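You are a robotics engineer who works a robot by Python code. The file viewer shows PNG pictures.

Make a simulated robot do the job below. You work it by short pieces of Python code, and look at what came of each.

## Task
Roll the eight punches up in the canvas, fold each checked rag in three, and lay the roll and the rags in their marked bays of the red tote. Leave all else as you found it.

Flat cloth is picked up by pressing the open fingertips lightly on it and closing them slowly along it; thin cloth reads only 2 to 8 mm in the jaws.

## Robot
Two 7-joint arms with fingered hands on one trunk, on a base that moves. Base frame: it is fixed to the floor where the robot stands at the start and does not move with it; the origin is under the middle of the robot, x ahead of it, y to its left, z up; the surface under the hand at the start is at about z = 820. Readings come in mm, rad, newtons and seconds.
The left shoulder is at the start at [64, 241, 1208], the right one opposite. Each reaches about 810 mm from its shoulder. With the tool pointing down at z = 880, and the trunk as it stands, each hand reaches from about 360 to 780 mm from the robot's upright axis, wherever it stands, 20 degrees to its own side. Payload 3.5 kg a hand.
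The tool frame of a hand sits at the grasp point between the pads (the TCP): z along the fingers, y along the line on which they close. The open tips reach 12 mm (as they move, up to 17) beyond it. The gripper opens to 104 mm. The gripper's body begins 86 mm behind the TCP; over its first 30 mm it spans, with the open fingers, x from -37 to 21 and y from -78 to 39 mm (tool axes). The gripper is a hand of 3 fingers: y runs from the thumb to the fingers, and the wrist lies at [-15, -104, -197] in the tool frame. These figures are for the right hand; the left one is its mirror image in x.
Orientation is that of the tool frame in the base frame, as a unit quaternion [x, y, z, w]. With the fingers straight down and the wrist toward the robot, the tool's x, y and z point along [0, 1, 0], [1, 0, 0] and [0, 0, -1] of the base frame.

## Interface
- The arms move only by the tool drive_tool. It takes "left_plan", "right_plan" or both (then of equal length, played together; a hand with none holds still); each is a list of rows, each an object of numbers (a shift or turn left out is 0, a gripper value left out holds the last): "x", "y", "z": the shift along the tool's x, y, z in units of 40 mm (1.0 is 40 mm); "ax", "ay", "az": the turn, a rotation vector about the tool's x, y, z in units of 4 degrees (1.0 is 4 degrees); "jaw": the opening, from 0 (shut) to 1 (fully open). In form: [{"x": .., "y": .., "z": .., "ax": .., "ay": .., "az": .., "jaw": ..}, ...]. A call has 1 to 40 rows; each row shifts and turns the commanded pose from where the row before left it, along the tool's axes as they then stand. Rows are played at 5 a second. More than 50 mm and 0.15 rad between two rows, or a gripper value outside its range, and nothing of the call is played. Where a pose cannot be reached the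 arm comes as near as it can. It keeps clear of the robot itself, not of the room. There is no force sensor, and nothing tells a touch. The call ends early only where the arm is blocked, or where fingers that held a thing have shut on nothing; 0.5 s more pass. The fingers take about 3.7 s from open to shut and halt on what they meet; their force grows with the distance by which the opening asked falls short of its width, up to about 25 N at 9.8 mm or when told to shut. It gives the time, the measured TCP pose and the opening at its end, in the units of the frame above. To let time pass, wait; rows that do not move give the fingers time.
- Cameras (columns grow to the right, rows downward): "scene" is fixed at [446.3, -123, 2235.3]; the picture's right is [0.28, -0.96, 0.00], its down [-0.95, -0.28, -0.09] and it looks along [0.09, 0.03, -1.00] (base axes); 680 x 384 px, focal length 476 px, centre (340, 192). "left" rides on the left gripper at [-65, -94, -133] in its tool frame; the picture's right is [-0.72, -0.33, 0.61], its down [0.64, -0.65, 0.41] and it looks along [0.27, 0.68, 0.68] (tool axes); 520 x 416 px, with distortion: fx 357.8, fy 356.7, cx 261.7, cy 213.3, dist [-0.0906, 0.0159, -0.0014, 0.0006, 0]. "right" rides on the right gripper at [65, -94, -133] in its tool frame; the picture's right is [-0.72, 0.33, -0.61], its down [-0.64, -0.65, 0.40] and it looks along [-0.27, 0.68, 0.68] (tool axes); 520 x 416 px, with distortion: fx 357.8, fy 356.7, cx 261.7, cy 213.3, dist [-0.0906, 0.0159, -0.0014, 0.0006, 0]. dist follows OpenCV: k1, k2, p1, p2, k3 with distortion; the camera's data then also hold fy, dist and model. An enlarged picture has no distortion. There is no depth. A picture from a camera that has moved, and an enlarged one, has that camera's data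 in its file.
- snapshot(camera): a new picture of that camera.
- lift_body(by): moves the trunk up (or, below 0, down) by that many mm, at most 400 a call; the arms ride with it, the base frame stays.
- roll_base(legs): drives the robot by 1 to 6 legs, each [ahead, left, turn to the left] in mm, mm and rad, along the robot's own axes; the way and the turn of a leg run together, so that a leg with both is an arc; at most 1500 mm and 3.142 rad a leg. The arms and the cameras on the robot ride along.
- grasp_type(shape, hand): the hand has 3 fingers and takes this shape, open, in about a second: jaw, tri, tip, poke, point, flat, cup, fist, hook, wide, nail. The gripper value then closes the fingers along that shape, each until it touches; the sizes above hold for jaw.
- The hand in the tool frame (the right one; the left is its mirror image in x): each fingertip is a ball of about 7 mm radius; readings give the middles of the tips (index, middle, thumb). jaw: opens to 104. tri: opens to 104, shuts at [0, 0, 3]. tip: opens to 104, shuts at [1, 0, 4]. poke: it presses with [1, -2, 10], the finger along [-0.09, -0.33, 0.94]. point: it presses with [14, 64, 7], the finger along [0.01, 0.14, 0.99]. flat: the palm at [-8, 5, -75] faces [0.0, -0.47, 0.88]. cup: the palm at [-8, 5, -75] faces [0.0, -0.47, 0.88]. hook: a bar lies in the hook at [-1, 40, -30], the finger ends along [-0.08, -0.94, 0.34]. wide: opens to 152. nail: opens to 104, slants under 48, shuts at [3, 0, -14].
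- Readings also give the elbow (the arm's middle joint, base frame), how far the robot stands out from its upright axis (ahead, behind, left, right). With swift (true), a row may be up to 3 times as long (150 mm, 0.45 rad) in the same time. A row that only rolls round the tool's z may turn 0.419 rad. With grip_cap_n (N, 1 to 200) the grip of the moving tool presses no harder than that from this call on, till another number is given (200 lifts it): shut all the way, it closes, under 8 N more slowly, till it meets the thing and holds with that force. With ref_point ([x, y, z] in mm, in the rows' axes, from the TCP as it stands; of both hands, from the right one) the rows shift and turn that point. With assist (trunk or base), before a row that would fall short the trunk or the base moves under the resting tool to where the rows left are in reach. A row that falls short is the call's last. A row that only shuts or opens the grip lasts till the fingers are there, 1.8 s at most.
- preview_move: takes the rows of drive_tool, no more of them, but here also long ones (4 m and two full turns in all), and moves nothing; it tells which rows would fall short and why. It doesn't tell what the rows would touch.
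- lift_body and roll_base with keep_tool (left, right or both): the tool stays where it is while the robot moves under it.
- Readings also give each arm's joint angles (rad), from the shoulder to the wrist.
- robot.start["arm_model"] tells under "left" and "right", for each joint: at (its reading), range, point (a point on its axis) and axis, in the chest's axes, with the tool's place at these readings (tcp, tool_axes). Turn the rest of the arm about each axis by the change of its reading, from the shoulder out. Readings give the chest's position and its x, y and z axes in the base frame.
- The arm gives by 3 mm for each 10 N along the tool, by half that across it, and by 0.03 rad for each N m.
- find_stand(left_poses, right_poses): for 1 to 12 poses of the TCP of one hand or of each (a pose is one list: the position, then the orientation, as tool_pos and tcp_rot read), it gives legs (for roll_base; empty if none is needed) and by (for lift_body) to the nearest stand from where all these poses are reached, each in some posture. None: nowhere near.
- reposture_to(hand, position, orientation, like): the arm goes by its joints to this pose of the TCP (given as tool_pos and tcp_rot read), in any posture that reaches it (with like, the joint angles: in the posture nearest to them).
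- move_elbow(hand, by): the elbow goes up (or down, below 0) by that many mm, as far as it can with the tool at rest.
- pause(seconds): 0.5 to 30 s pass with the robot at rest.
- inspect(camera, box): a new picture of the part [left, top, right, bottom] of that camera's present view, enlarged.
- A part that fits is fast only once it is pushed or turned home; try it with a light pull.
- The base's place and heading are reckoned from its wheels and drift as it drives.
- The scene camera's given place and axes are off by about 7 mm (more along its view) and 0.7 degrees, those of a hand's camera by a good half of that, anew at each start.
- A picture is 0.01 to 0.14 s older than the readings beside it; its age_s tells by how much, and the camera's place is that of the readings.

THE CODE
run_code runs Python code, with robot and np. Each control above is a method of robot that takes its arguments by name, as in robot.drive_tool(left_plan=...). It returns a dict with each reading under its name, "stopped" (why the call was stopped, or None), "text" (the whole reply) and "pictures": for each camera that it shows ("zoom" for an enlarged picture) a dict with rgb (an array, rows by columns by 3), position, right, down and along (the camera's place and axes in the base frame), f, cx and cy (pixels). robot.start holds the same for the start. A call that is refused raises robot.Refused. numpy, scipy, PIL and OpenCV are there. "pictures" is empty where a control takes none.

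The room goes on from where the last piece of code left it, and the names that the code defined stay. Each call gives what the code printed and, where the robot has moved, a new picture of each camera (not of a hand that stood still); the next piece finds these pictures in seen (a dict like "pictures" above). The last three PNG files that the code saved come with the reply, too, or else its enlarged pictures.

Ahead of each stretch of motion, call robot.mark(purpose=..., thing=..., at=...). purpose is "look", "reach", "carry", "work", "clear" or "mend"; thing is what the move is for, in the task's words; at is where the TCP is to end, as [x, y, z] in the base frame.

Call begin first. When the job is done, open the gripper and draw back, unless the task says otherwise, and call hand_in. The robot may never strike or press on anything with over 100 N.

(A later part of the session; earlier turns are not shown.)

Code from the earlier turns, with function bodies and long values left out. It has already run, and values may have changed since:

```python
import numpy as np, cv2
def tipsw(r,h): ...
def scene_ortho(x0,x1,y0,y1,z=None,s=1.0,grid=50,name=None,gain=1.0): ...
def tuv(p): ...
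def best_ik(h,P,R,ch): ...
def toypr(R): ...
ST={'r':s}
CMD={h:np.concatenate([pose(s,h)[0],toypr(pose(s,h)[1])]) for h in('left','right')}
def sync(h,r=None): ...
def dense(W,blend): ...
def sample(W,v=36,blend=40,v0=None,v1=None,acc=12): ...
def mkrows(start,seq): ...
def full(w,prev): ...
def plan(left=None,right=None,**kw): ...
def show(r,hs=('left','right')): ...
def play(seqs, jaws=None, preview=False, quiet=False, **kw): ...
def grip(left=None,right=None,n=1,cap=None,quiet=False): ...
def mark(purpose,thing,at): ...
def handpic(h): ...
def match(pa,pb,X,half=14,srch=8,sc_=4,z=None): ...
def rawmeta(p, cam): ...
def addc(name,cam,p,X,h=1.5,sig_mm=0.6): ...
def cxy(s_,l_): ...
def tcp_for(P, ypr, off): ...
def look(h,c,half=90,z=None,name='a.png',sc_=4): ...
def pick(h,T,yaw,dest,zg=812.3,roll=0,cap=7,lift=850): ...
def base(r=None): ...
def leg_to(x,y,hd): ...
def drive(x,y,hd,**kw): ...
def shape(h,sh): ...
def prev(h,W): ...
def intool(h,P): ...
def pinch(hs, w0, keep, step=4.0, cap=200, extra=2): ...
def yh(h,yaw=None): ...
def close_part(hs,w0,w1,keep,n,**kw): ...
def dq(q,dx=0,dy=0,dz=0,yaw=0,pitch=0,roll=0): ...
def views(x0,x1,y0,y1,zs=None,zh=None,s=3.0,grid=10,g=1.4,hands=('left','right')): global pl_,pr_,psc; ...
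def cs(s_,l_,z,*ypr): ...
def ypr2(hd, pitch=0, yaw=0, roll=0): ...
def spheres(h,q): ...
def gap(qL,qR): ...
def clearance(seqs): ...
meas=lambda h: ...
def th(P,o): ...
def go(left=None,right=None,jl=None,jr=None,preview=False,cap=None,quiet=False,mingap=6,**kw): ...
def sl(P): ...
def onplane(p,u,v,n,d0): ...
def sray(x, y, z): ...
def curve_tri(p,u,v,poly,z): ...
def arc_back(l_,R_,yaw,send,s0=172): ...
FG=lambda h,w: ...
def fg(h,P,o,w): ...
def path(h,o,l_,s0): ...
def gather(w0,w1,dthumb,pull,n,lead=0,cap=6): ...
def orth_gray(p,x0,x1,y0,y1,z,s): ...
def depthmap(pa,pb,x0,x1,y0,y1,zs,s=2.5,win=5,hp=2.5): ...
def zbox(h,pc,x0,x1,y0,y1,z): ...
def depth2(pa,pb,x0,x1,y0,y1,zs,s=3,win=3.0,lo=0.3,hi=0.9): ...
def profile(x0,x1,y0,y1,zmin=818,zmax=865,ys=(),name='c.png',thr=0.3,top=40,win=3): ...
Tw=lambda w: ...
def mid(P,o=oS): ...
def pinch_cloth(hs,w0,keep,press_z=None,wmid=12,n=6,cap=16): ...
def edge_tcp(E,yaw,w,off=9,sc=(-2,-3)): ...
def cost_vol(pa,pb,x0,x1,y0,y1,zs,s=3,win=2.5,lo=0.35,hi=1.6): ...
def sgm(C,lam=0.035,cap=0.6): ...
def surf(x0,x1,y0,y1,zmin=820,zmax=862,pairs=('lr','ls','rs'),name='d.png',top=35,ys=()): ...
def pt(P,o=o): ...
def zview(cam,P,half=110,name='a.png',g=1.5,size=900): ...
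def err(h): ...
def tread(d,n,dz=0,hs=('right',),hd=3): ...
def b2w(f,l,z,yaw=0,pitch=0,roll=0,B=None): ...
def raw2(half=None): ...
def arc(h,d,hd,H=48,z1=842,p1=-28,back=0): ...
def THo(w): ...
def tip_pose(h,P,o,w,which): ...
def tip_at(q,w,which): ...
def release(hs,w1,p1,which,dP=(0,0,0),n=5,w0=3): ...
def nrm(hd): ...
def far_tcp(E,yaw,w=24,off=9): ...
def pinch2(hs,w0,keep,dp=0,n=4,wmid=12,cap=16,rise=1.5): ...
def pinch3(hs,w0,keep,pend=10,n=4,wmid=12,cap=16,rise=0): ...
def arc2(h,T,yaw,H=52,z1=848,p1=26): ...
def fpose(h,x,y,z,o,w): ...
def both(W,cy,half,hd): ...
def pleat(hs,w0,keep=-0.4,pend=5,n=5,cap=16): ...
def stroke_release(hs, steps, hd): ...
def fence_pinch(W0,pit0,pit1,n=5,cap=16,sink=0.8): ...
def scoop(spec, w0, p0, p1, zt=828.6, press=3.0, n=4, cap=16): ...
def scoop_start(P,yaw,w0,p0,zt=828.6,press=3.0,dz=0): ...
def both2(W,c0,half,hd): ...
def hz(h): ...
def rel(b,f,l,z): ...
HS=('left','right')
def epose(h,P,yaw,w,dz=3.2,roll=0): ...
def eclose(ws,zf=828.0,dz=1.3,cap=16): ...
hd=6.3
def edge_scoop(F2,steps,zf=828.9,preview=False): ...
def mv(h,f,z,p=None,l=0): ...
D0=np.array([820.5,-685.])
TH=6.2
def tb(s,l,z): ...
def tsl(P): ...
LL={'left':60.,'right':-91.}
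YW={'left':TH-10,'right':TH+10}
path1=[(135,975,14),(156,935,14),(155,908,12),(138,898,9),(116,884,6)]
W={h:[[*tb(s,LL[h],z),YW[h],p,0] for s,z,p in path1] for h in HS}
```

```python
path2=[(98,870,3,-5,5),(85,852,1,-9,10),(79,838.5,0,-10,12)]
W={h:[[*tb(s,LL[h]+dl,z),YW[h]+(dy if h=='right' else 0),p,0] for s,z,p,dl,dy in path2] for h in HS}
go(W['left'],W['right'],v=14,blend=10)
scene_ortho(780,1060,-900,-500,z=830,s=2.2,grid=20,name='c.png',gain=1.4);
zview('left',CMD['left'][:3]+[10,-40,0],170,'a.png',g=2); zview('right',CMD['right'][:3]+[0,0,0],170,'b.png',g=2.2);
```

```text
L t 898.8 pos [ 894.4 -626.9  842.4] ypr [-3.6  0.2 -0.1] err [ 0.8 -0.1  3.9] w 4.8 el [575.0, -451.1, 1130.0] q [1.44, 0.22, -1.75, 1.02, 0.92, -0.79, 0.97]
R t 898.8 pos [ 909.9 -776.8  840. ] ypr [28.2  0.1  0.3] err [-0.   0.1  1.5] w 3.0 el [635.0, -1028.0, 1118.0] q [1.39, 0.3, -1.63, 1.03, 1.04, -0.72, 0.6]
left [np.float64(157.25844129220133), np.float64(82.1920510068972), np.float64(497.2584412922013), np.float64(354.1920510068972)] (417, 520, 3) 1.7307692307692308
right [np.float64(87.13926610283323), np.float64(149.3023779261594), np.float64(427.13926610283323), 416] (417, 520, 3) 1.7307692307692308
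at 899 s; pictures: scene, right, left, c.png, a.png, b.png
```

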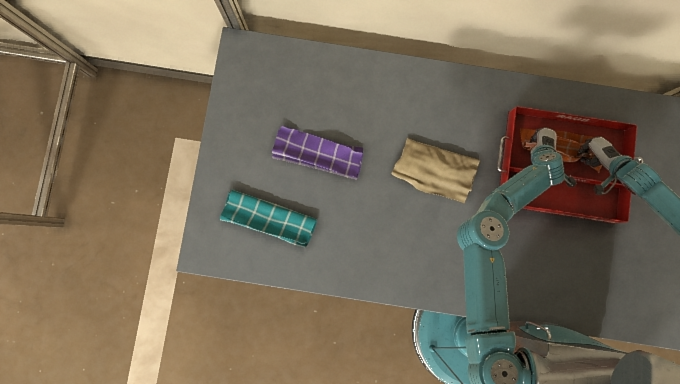

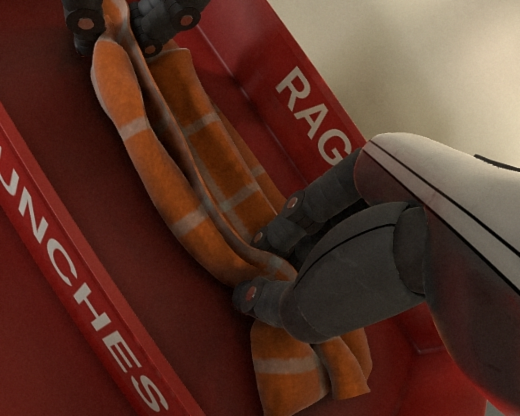

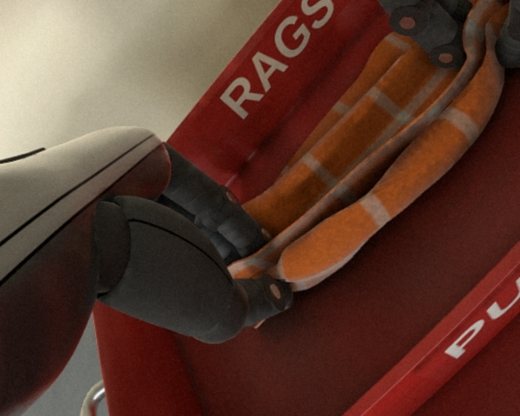

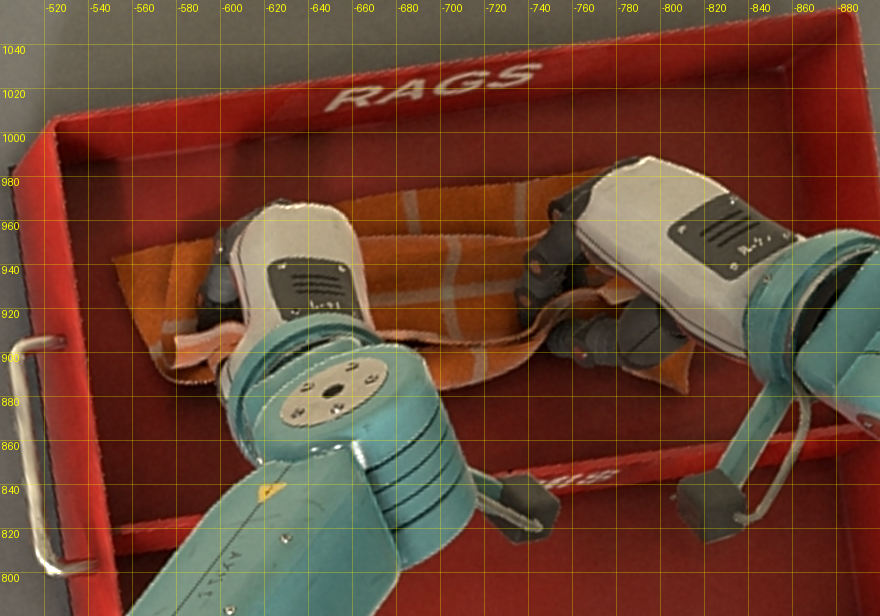

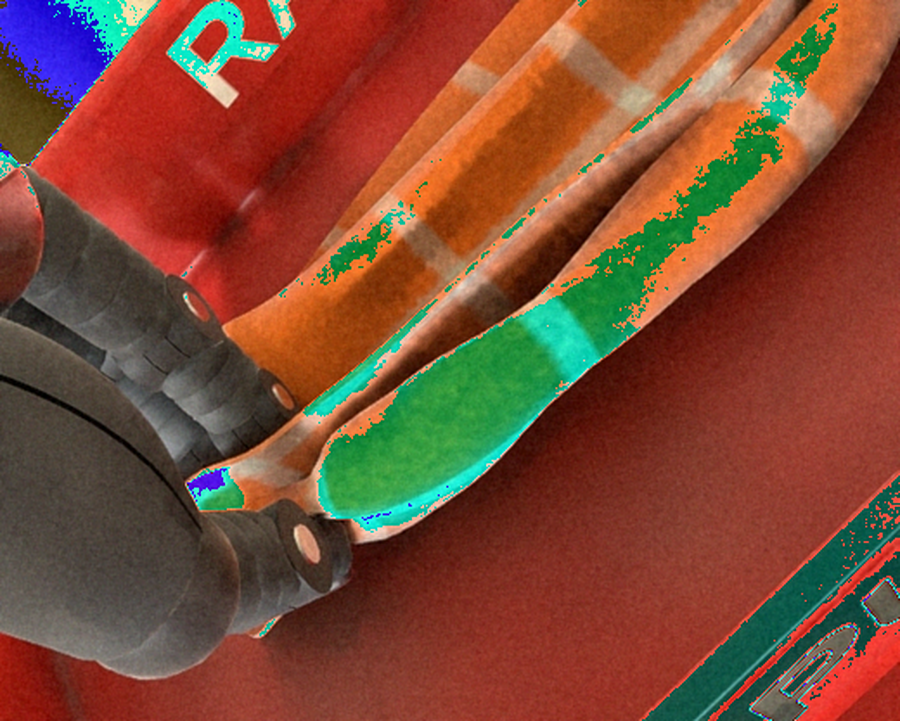

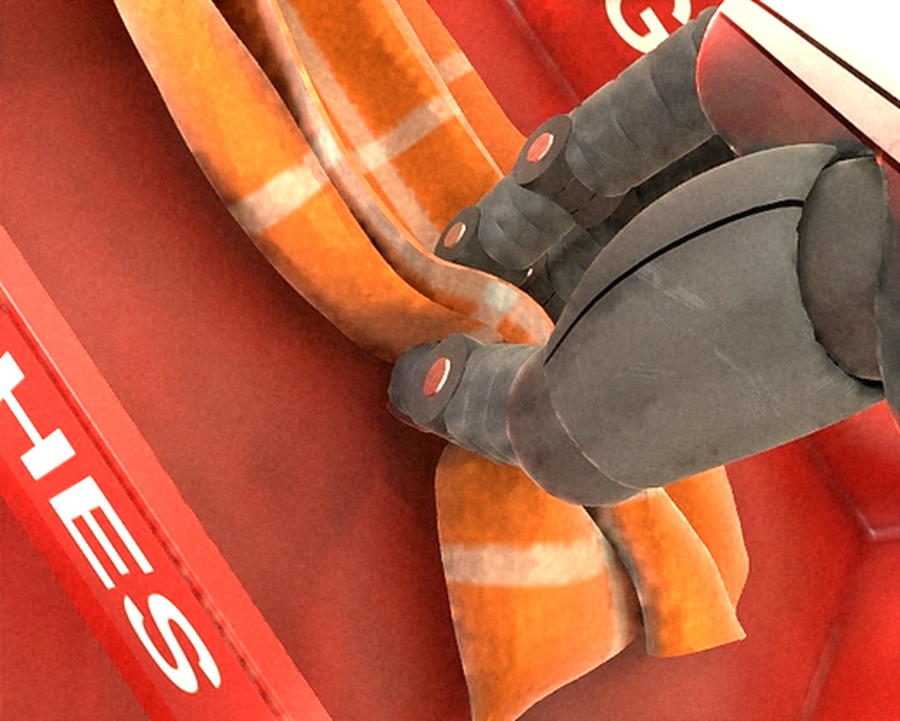

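```python
mark('clear','orange rag',tb(80,50,930))
Pf={h:tip_at(CMD[h],3,'f') for h in HS}; Pf['left'][2]+=3; Pf['right'][2]+=1
st=[(8,-1,0,0),(14,-3,0,0),(20,-6,0,0),(26,-9,-1,0),(30,-11,-3,1),(30,-12,-5,8),(30,-12,-5,22),(30,-10,-3,45),(30,-8,0,72),(30,-6,0,95),(30,-5,0,105)]
seqs={h:np.array([fpose(h,*(Pf[h][:2]+nrm(TH)*b),Pf[h][2]+dz,(CMD[h][3],p,0),w) for w,p,b,dz in st]) for h in HS}
print([tsl(q) for q in seqs['left']])
r=play(seqs,{h:{k:s[0] for k,s in enumerate(st[:5])} for h in HS})
views(780,1040,-900,-520,zs=832,zh=832,s=2.3,grid=20,g=1.7)
```

```text
[array([76.6, 50.4]), array([73.8, 50.9]), array([71.1, 51.4]), array([67.5, 51.9]), array([63.8, 52.2]), array([61.9, 52.1]), array([61.9, 52.1]), array([63.6, 52.2]), array([66.4, 52.2]), array([66.2, 52.3]), array([66.1, 52.3])]
L t 902.0 pos [ 881.  -625.9  948.8] ypr [-3.7 -4.9 -0.2] err [ 0.4 -0.   0.4] w 29.6 el [580.0, -429.0, 1190.0] q [1.64, 0.29, -1.67, 1.19, 1.15, -1.04, 0.86]
R t 902.0 pos [ 898.3 -782.9  947. ] ypr [27.9 -5.2  0.1] err [-0.1  0.2  0.6] w 29.2 el [645.0, -1047.0, 1177.0] q [1.59, 0.36, -1.58, 1.2, 1.21, -1.0, 0.56]
[ 795.6 -683.7 1089.4] [ 791.7 -763.3 1092.5]
at 902 s; pictures: scene, right, left, c.png, a.png, b.png
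```

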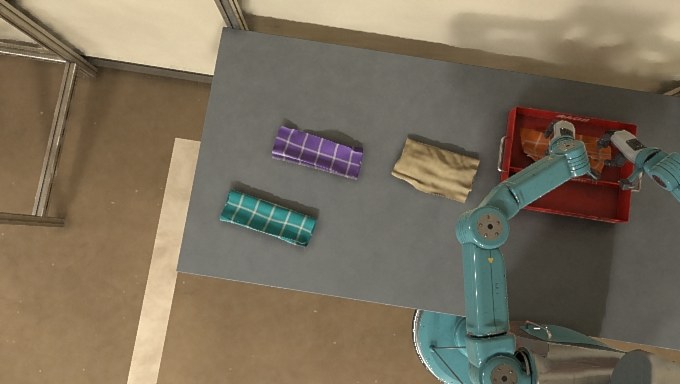

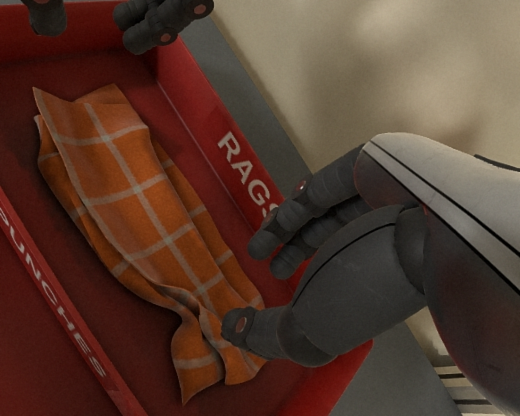

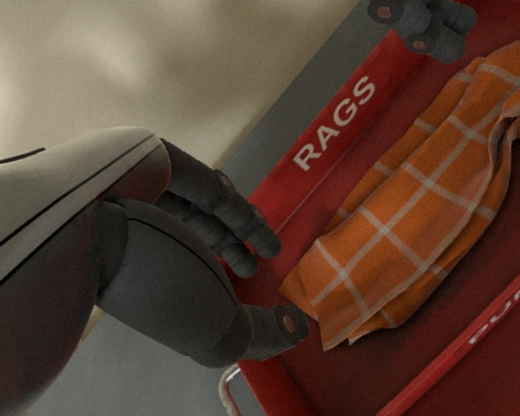

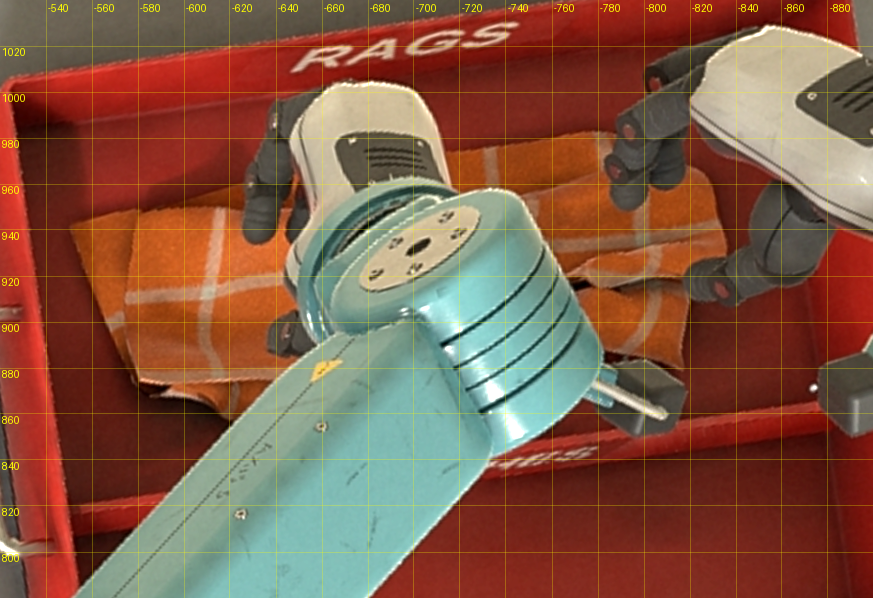

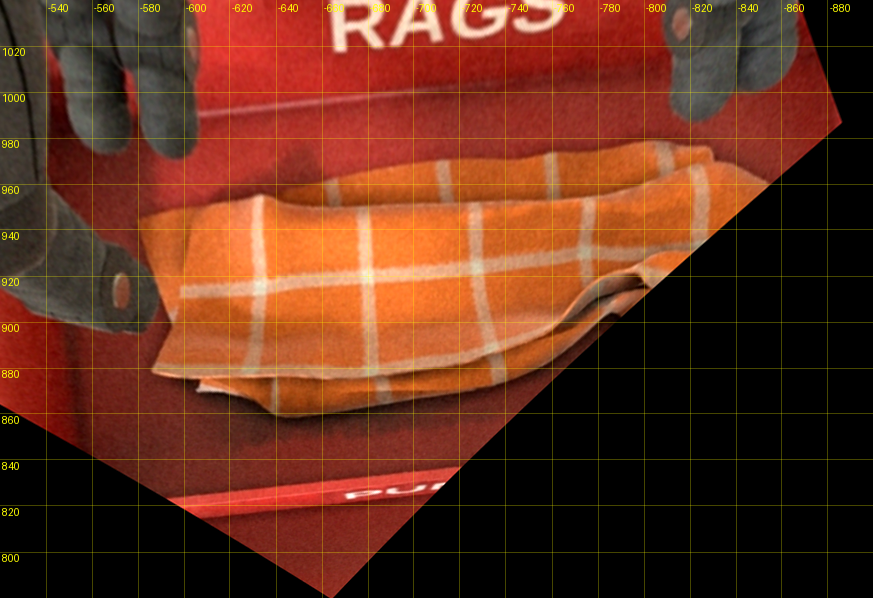

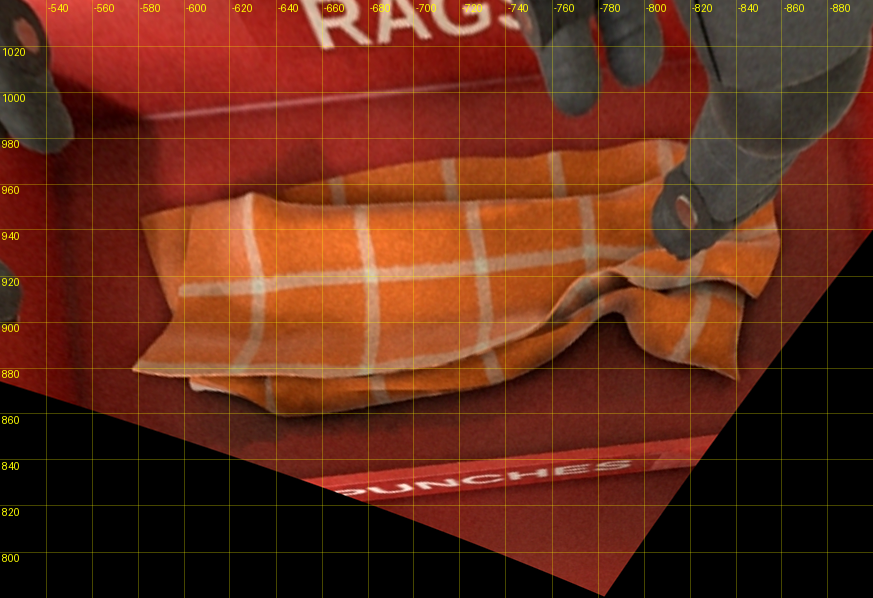

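```python
mark('work','orange rag: brush the dent flat',(920,-788,838))
Fp=np.array([947.,-783.]); yw=TH+8
go(right=[fpose('right',*Fp,880,(yw,-3,0),10),fpose('right',*Fp,846,(yw,-3,0),10)],jr=10,v=18,blend=10,quiet=True)
st=[(839,10,-3),(834.8,10,-3),(834.8,16,-3),(834.8,22,-2.5),(834.8,28,-2),(834.8,34,-1.5),(834.8,40,-1),(834.8,46,-0.5)]
r=play({'right':np.array([fpose('right',*Fp,z,(yw,p,0),w) for z,w,p in st])},{'right':{k:s[1] for k,s in enumerate(st) if k>1}})
print(np.round(tipsw(r,'right'),1).tolist())
zview('right',(915,-785,835),150,'b.png',g=2.0); zview('left',(915,-770,835),110,'a.png',g=1.9);
```

```text
R t 906.2 pos [ 917.8 -790.3  839.8] ypr [14.3 -0.7 -0.1] err [-0.1  0.1  1.2] w 47.6 el [637.0, -1021.0, 1122.9] q [1.41, 0.28, -1.67, 1.03, 0.9, -0.82, 0.93]
[[945.7, -776.3, 835.7], [949.2, -793.9, 834.9], [883.9, -798.6, 836.8]]
right [np.float64(93.05527188330998), np.float64(162.1840875434968), np.float64(393.05527188330996), np.float64(402.1840875434968)] (417, 520, 3) 1.7307692307692308
left [np.float64(371.265883409735), np.float64(58.05750193447278), 520, np.float64(234.05750193447278)] (417, 520, 3) 1.7307692307692308
at 907 s; pictures: scene, right, b.png, a.png
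```

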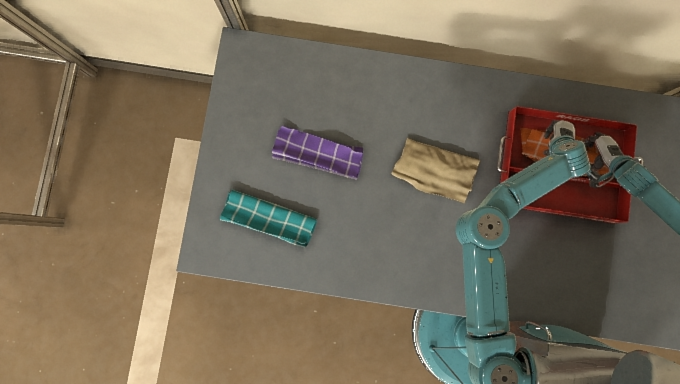

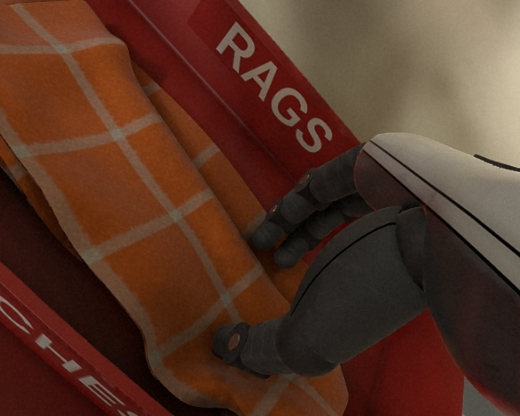

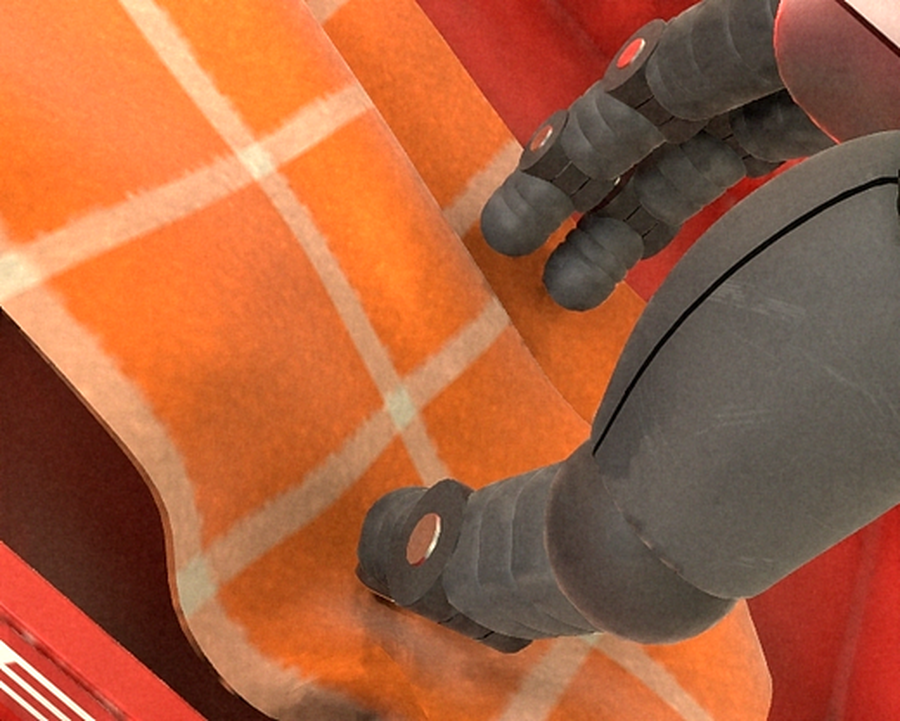

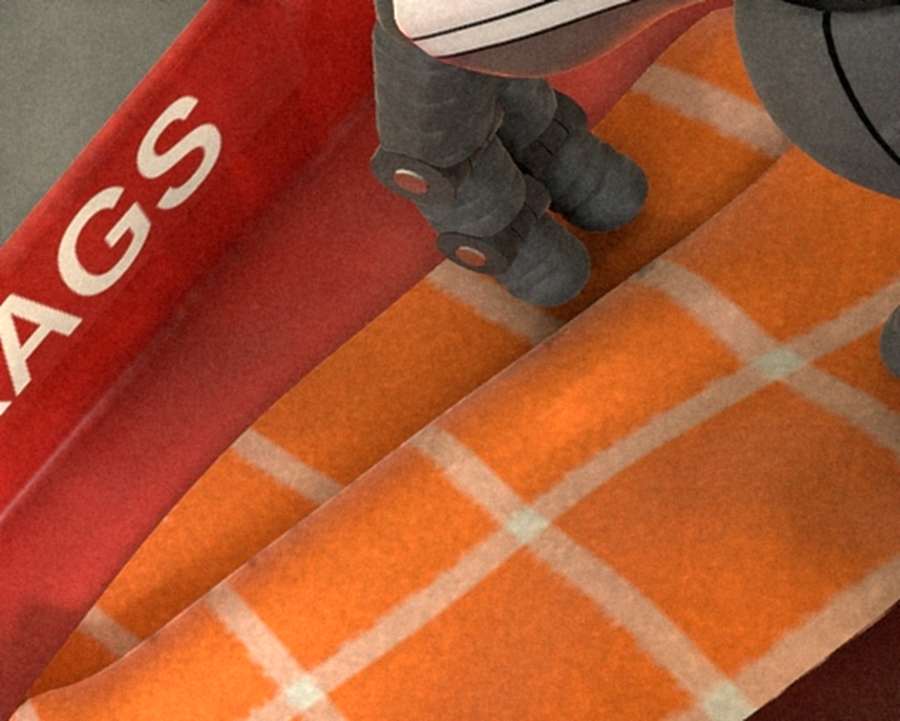

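```python
mark('clear','orange rag',(905,-815,950))
go(right=[dq(CMD['right'],2,0,25),[905,-815,950,yw,-4,0]],v=24,blend=15)
views(780,1040,-900,-520,zs=832,zh=832,s=2.3,grid=20,g=1.7)
```

```text
R t 908.4 pos [ 905.1 -815.3  951.5] ypr [14.3 -3.9 -0.1] err [ 0.1 -0.3  1.5] w 46.6 el [642.0, -1066.0, 1181.9] q [1.6, 0.43, -1.6, 1.29, 1.08, -1.07, 0.86]
[ 795.5 -683.7 1089.4] [ 802.6 -771.8 1094.7]
at 908 s; pictures: scene, right, c.png, a.png, b.png
```

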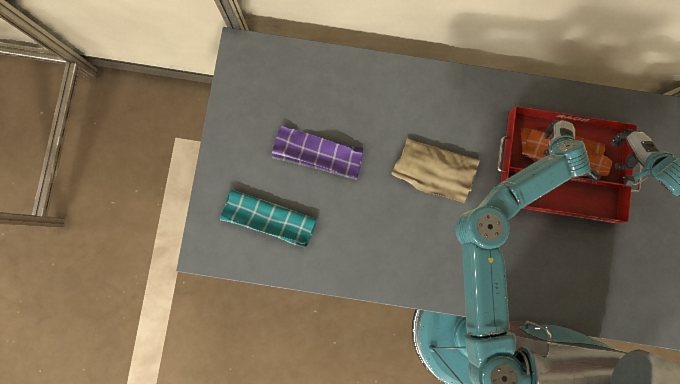

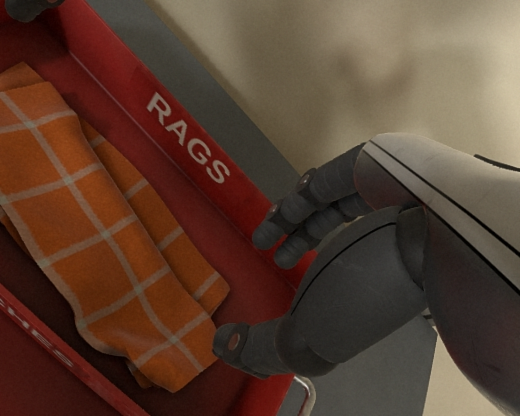

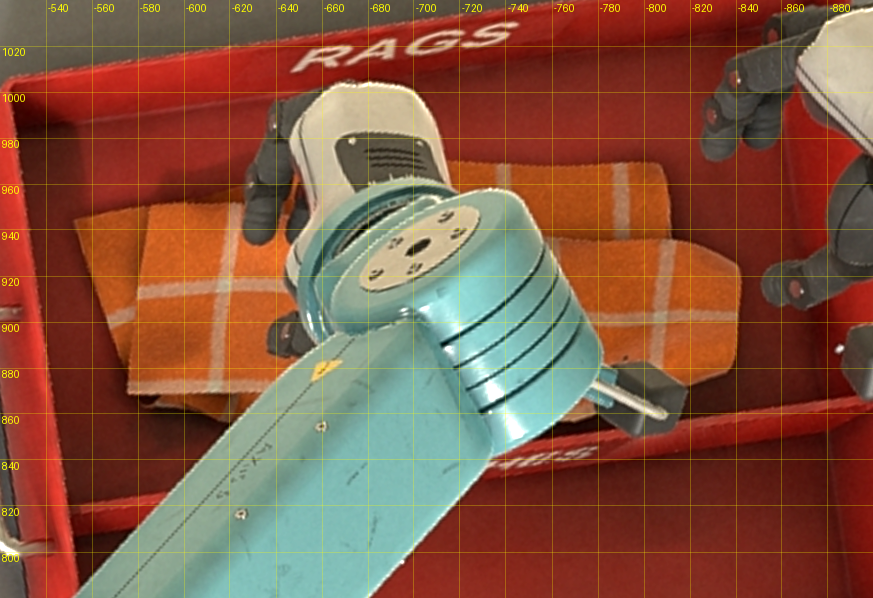

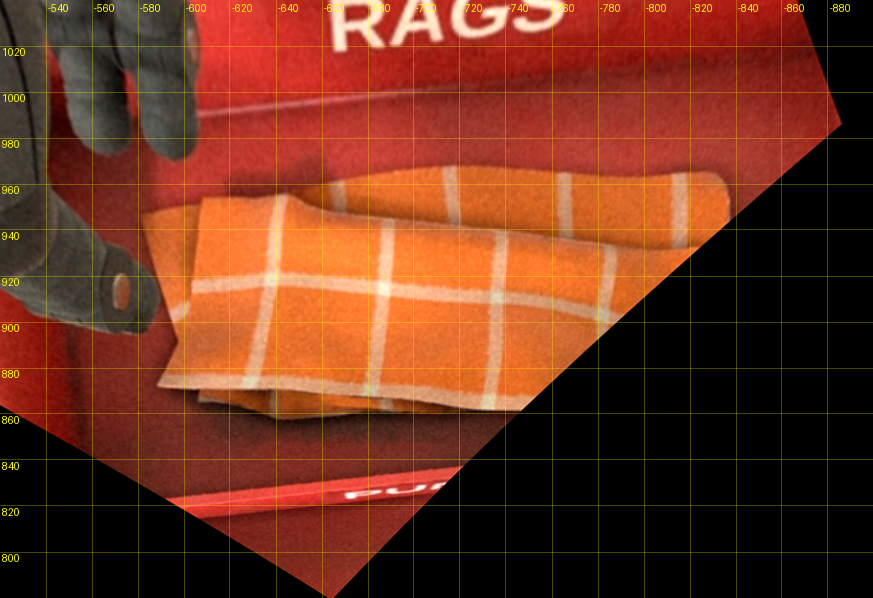

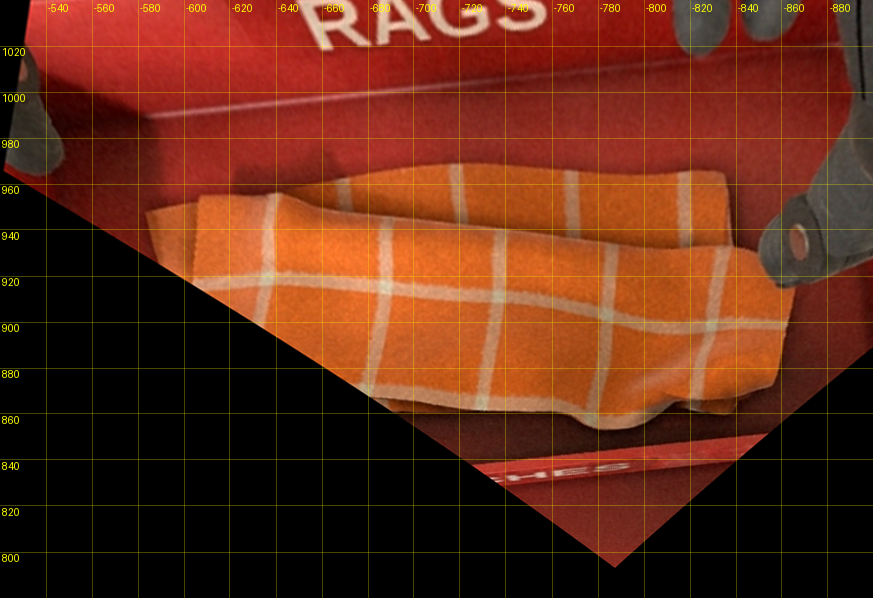

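```python
mark('reach','green rag',(430,190,865))
r=drive(-148,4,6.7)
views(220,560,-120,300,zs=826,zh=826,s=2.1,grid=20,g=1.4)
```

```text
base [-140.     9.5    5.8] uv [-413.5  271.3] chest [-94.9, 9.4, 1211.1]
L t 913.1 pos [487.9 138.  948.7] ypr [-4.7 -5.  -0.2] err [0. 0. 0.] w 29.6 el [190.0, 340.0, 1190.0] q [1.64, 0.29, -1.67, 1.19, 1.15, -1.04, 0.86]
R t 913.1 pos [509.5 -51.5 950.9] ypr [13.5 -3.8 -0.1] err [0. 0. 0.] w 46.6 el [242.0, -298.0, 1182.0] q [1.6, 0.43, -1.6, 1.29, 1.08, -1.07, 0.86]
[ 401.8   81.6 1089.3] [ 407.8   -6.5 1094.3]
at 913 s; pictures: scene, right, left, c.png, a.png, b.png
```

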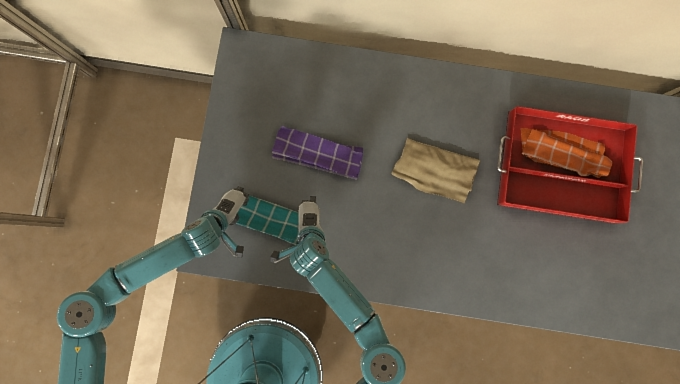

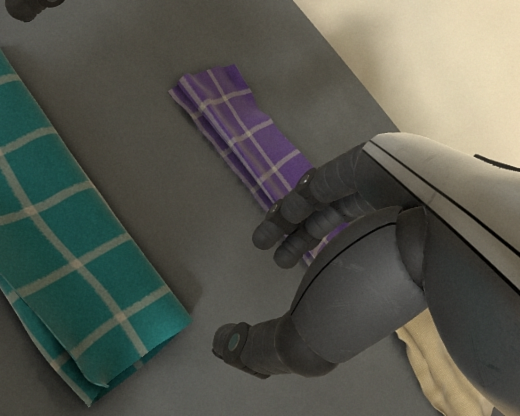

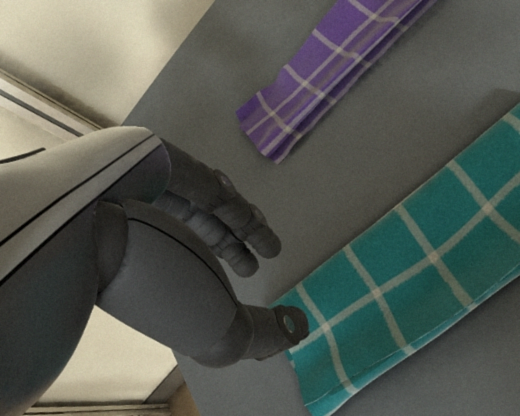

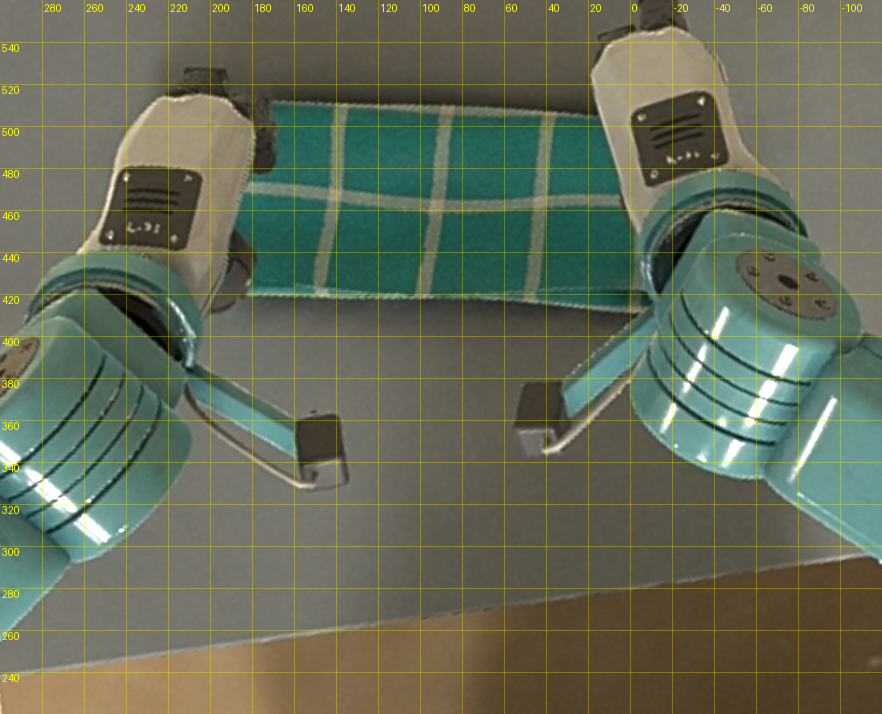

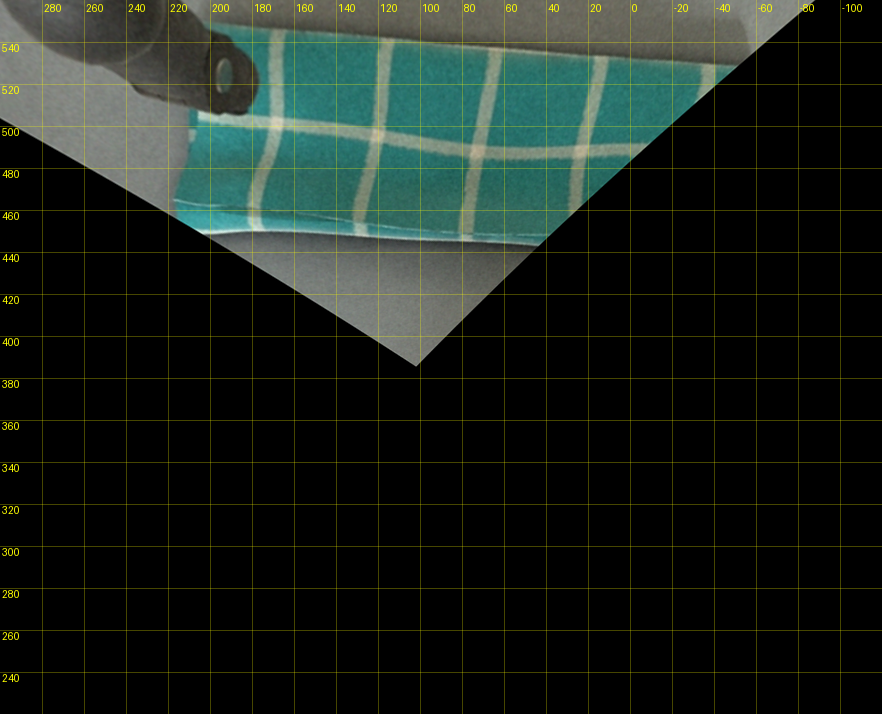

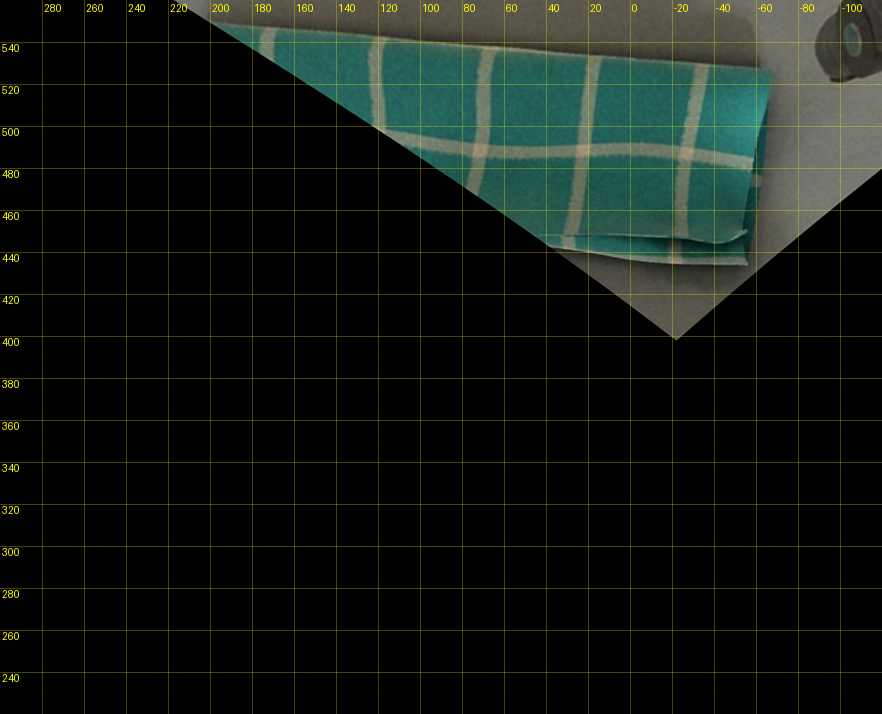

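```python
hd=6.6
F={'left':np.array([488.4,177.]),'right':np.array([473.4,-23.])}; Y0={'left':-4.3-3,'right':-4.3+3}
W={h:[fpose(h,*F[h],860,(Y0[h],-4,0),60),fpose(h,*F[h],828.9,(Y0[h],-4,0),60)] for h in HS}
go(W['left'],W['right'],jl=60,jr=60,v=22,blend=20)
for h in HS: print(np.round(tipsw(ST['r'],h),1).tolist())
F2={'left':np.array([307.9,158.]),'right':np.array([330.9,-41.3])}; YW={'left':hd-3,'right':hd+3}
mark('work','green rag: slide to the table edge',fpose('left',*F2['left'],828.9,(YW['left'],-4,0),60))
go([fpose('left',*F2['left'],828.9,(YW['left'],-4,0),60)],[fpose('right',*F2['right'],828.9,(YW['right'],-4,0),60)],v=20)
for h in HS: print(np.round(tipsw(ST['r'],h),1).tolist())
views(220,420,-110,230,zs=824,zh=820.4,s=2.6)
```

```text
L t 915.2 pos [451.9 182.2 837. ] ypr [-7.2 -3.7  0. ] err [-0.1  0.5  2. ] w 57.8 el [165.1, 381.0, 1136.0] q [1.46, 0.44, -1.77, 1.32, 0.93, -0.83, 0.96]
R t 915.2 pos [436.7 -20.8 836.9] ypr [-1.1 -3.6 -0. ] err [-0.   1.4  1.9] w 58.4 el [234.0, -278.0, 1121.0] q [1.4, 0.36, -1.71, 1.46, 0.72, -1.18, 1.47]
[[487.8, 172.2, 830.3], [489.2, 189.2, 830.8], [414.3, 186.6, 836.7]]
[[473.9, -15.8, 830.0], [472.2, -32.5, 830.3], [398.1, -19.9, 836.8]]
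L t 918.0 pos [272.3 156.2 836.7] ypr [ 3.5 -3.4 -0.2] err [1.  0.5 1.7] w 59.2 el [125.0, 431.0, 1114.0] q [1.34, 0.63, -1.81, 2.11, 0.49, -1.36, 1.66]
R t 918.0 pos [296.  -46.1 837.1] ypr [ 9.5 -3.5 -0.1] err [1.3 1.3 2.1] w 59.2 el [211.0, -346.0, 1115.0] q [1.36, 0.59, -1.82, 2.08, 0.51, -1.35, 1.65]
[[309.4, 153.0, 830.2], [307.7, 170.0, 830.6], [234.5, 153.5, 836.3]]
[[331.7, -34.4, 830.2], [334.1, -50.7, 830.8], [257.9, -52.4, 837.0]]
[191.4  87.7 974.9] [196.9   5.8 979.7]
at 918 s; pictures: scene, right, left, c.png, a.png, b.png
```

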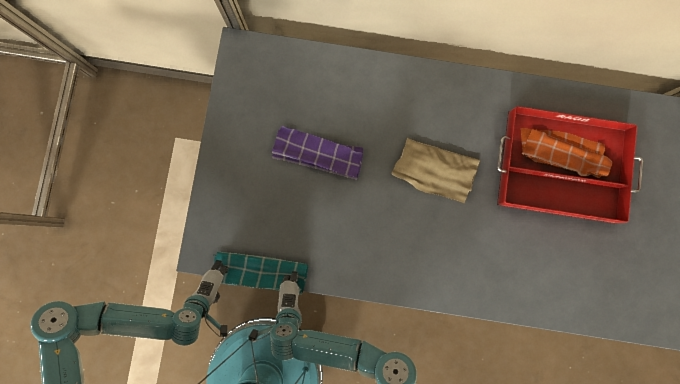

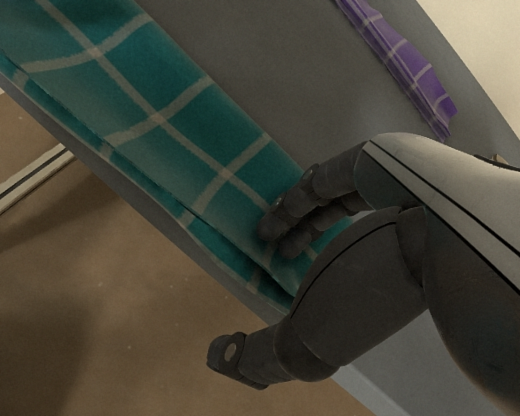

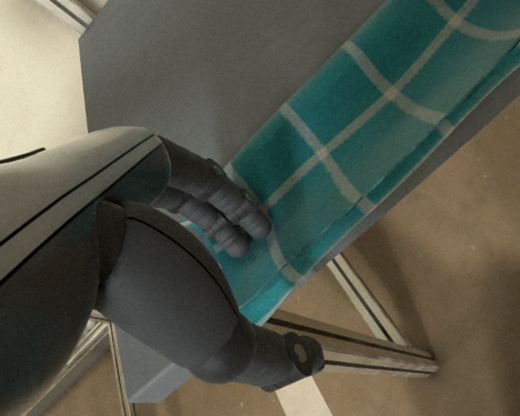

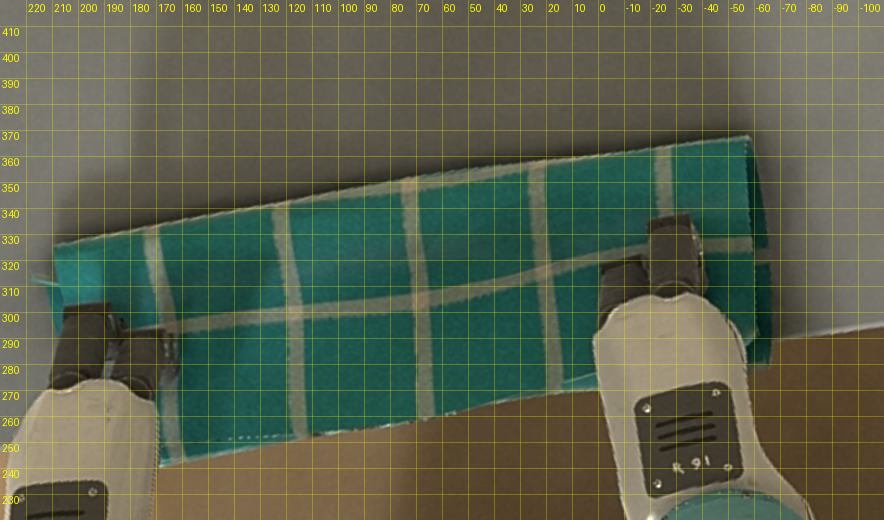

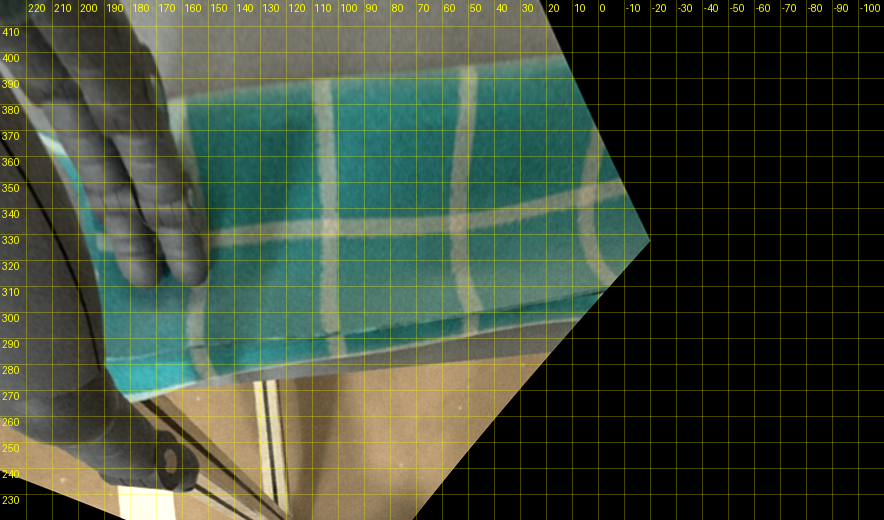

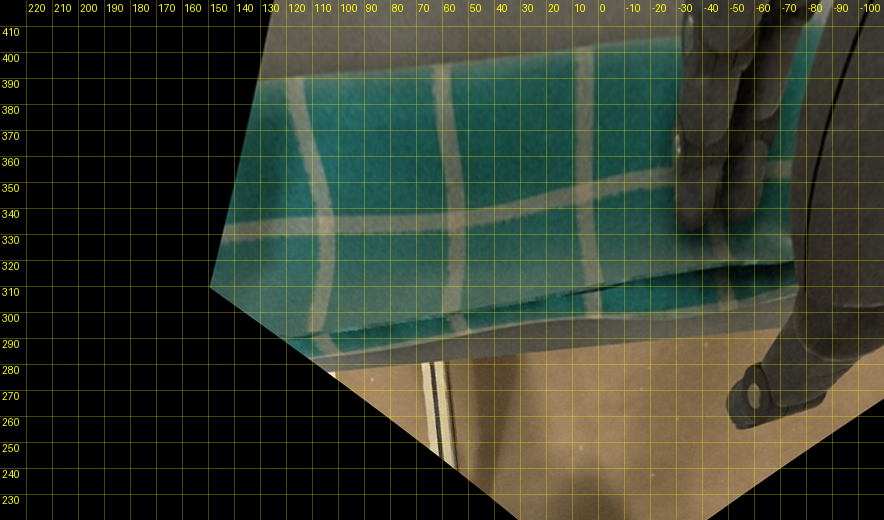

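```python
hd=5.5
def edge_scoop(F2,B,steps,zf=828.9,preview=False):
    seqs={h:np.array([fpose(h,*(F2[h]-nrm(hd)*b*B[h]),zf,(YW[h],p,0),w) for b,w,p in steps]) for h in F2}
    assert clearance(seqs)[0][0]>6
    return play(seqs,{h:{k:s[1] for k,s in enumerate(steps)} for h in F2},preview=preview,**({} if preview else dict(grip_cap_n=12)))
B={'left':12,'right':17}
steps=[(0.3,57,0),(0.6,52,7),(0.9,47,14),(1,42,20),(1,37,25),(1,32,27),(1,27,28),(1,23,28)]
r=edge_scoop(F2,B,steps,preview=True)
assert 'every row is in reach' in r['text']
mark('reach','green rag',fpose('left',*(F2['left']-nrm(hd)*12),832,(YW['left'],15,0),4))
r=edge_scoop(F2,B,steps)
for h in HS: print(np.round(tipsw(r,h),1).tolist())
raw2(110)
```

```text
8 rows; every row is in reach
left fingertips at the last pose, as now bent (base frame): [[313.0, 152.0, 837.0], [312.0, 169.0, 837.0], [246.0, 154.0, 803.0]]
right fingertips at the last pose, as now bent (base frame): [[330.0, -34.0, 837.0], [332.0, -50.0, 837.0], [265.0, -51.0, 803.0]]
L t 920.1 pos [277.7 156.3 824.3] ypr [ 3.5 28.2 -0.3] err [-0.3  0.6  1. ] w 23.8 el [102.0, 419.0, 1056.0] q [1.13, 0.59, -2.02, 2.12, -0.38, -1.58, 1.94]
R t 920.1 pos [296.2 -44.8 825. ] ypr [ 9.6 28.3  0.1] err [-0.1  1.1  1.7] w 23.6 el [185.0, -340.0, 1056.0] q [1.14, 0.55, -2.04, 2.11, -0.37, -1.59, 1.93]
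[[295.4, 151.2, 828.5], [296.7, 168.4, 830.6], [263.6, 155.7, 813.8]]
[[309.6, -36.4, 829.1], [315.8, -53.4, 831.4], [283.9, -45.3, 817.7]]
left [np.float64(160.260884236597), np.float64(195.15096910955435), np.float64(380.260884236597), np.float64(371.15096910955435)] (417, 520, 3) 1.3461538461538463
right [np.float64(147.1985063015535), np.float64(198.36028053673311), np.float64(367.1985063015535), np.float64(374.3602805367331)] (417, 520, 3) 1.3461538461538463
at 920 s; pictures: scene, right, left, a.png, b.png
```

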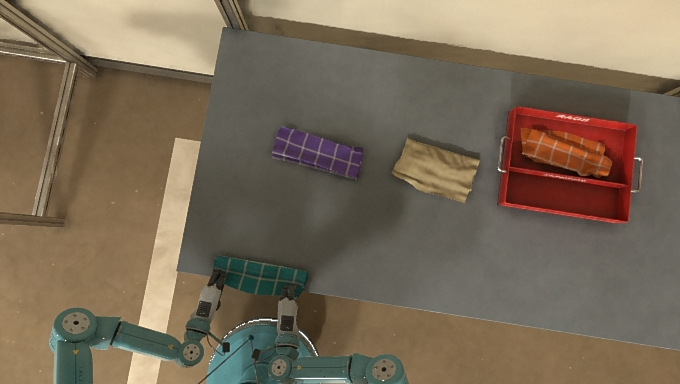

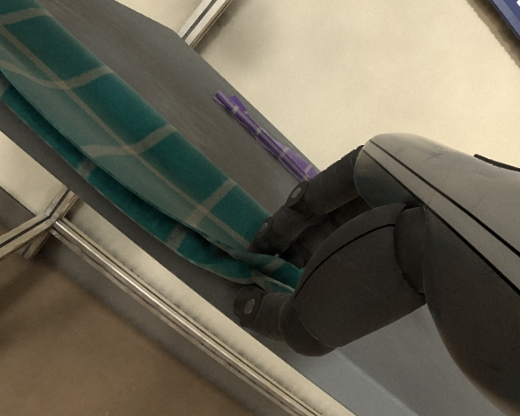

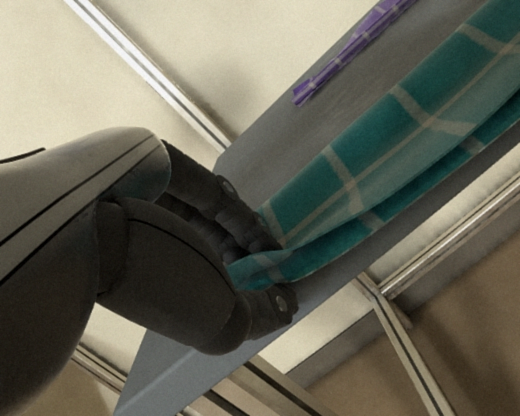

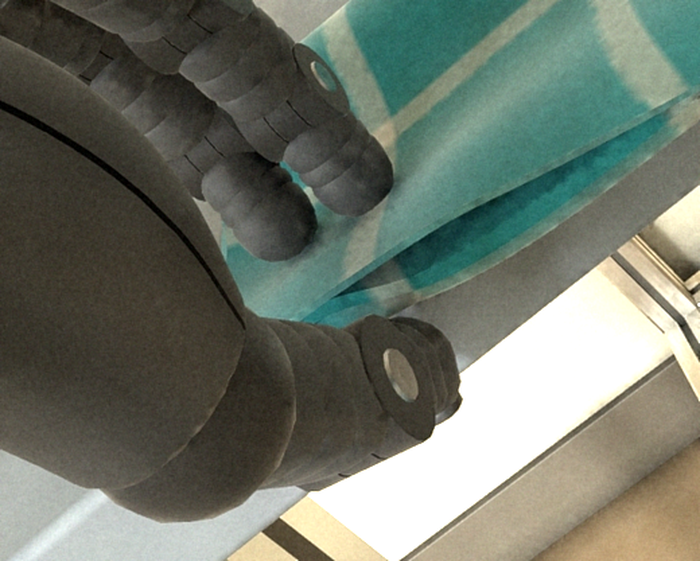

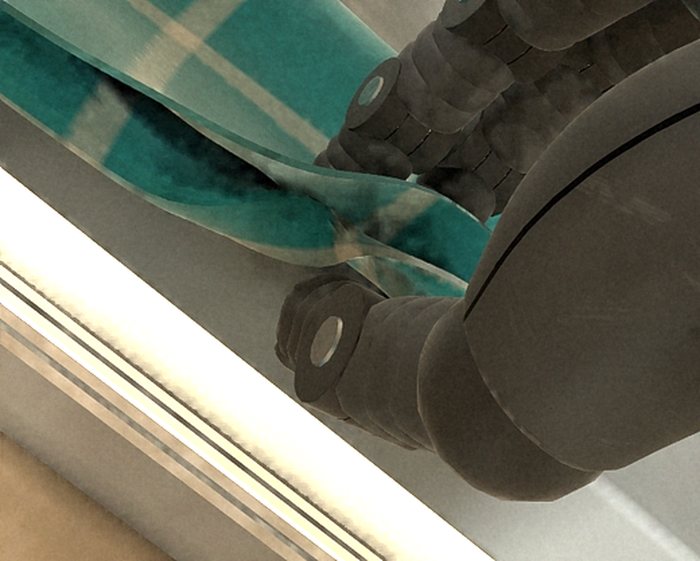

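```python
def edge_shut(F2,B,cap=12):
    seqs={h:np.array([fpose(h,*(F2[h]-nrm(hd)*(B[h]+b)),z,(YW[h],p,0),w) for b,z,p,w in[(0,829.5,28,18),(0.5,830,26,13),(1,831,22,8),(1,832,17,6),(1,832,16,6)]]) for h in HS}
    r=play(seqs,{h:{0:0} for h in HS},grip_cap_n=cap)
    for h in HS: print(np.round(tipsw(r,h),1).tolist(),r[h+'_fingertips'])
edge_shut(F2,B)
raw2(110)
```

```text
L t 923.1 pos [284.9 156.1 832.6] ypr [ 3.4 15.9  0. ] err [ 0.5  0.  -0. ] w 10.0 el [115.0, 426.0, 1084.0] q [1.24, 0.62, -1.93, 2.15, -0.03, -1.48, 1.84]
R t 923.1 pos [303.2 -44.2 832.8] ypr [ 9.7 16.  -0. ] err [0.6 0.6 0.2] w 8.8 el [199.0, -345.0, 1085.0] q [1.25, 0.58, -1.94, 2.14, -0.02, -1.48, 1.84]
[[294.0, 150.1, 832.1], [296.2, 167.7, 833.4], [279.6, 155.6, 829.8]] [[-6.5, 8.2, 2.9], [10.9, 11.7, 2.5], [-0.2, -5.9, 1.2]]
[[310.7, -36.5, 832.0], [313.9, -53.8, 833.1], [295.2, -45.8, 829.2]] [[6.3, 8.1, 3.1], [-11.3, 8.7, 2.2], [-0.2, -8.8, 1.2]]
left [np.float64(160.88305240471425), np.float64(195.28821239764738), np.float64(380.88305240471425), np.float64(371.2882123976474)] (417, 520, 3) 1.3461538461538463
right [np.float64(147.8030000939134), np.float64(196.43366622580953), np.float64(367.8030000939134), np.float64(372.43366622580953)] (417, 520, 3) 1.3461538461538463
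at 923 s; pictures: scene, right, left, a.png, b.png
```

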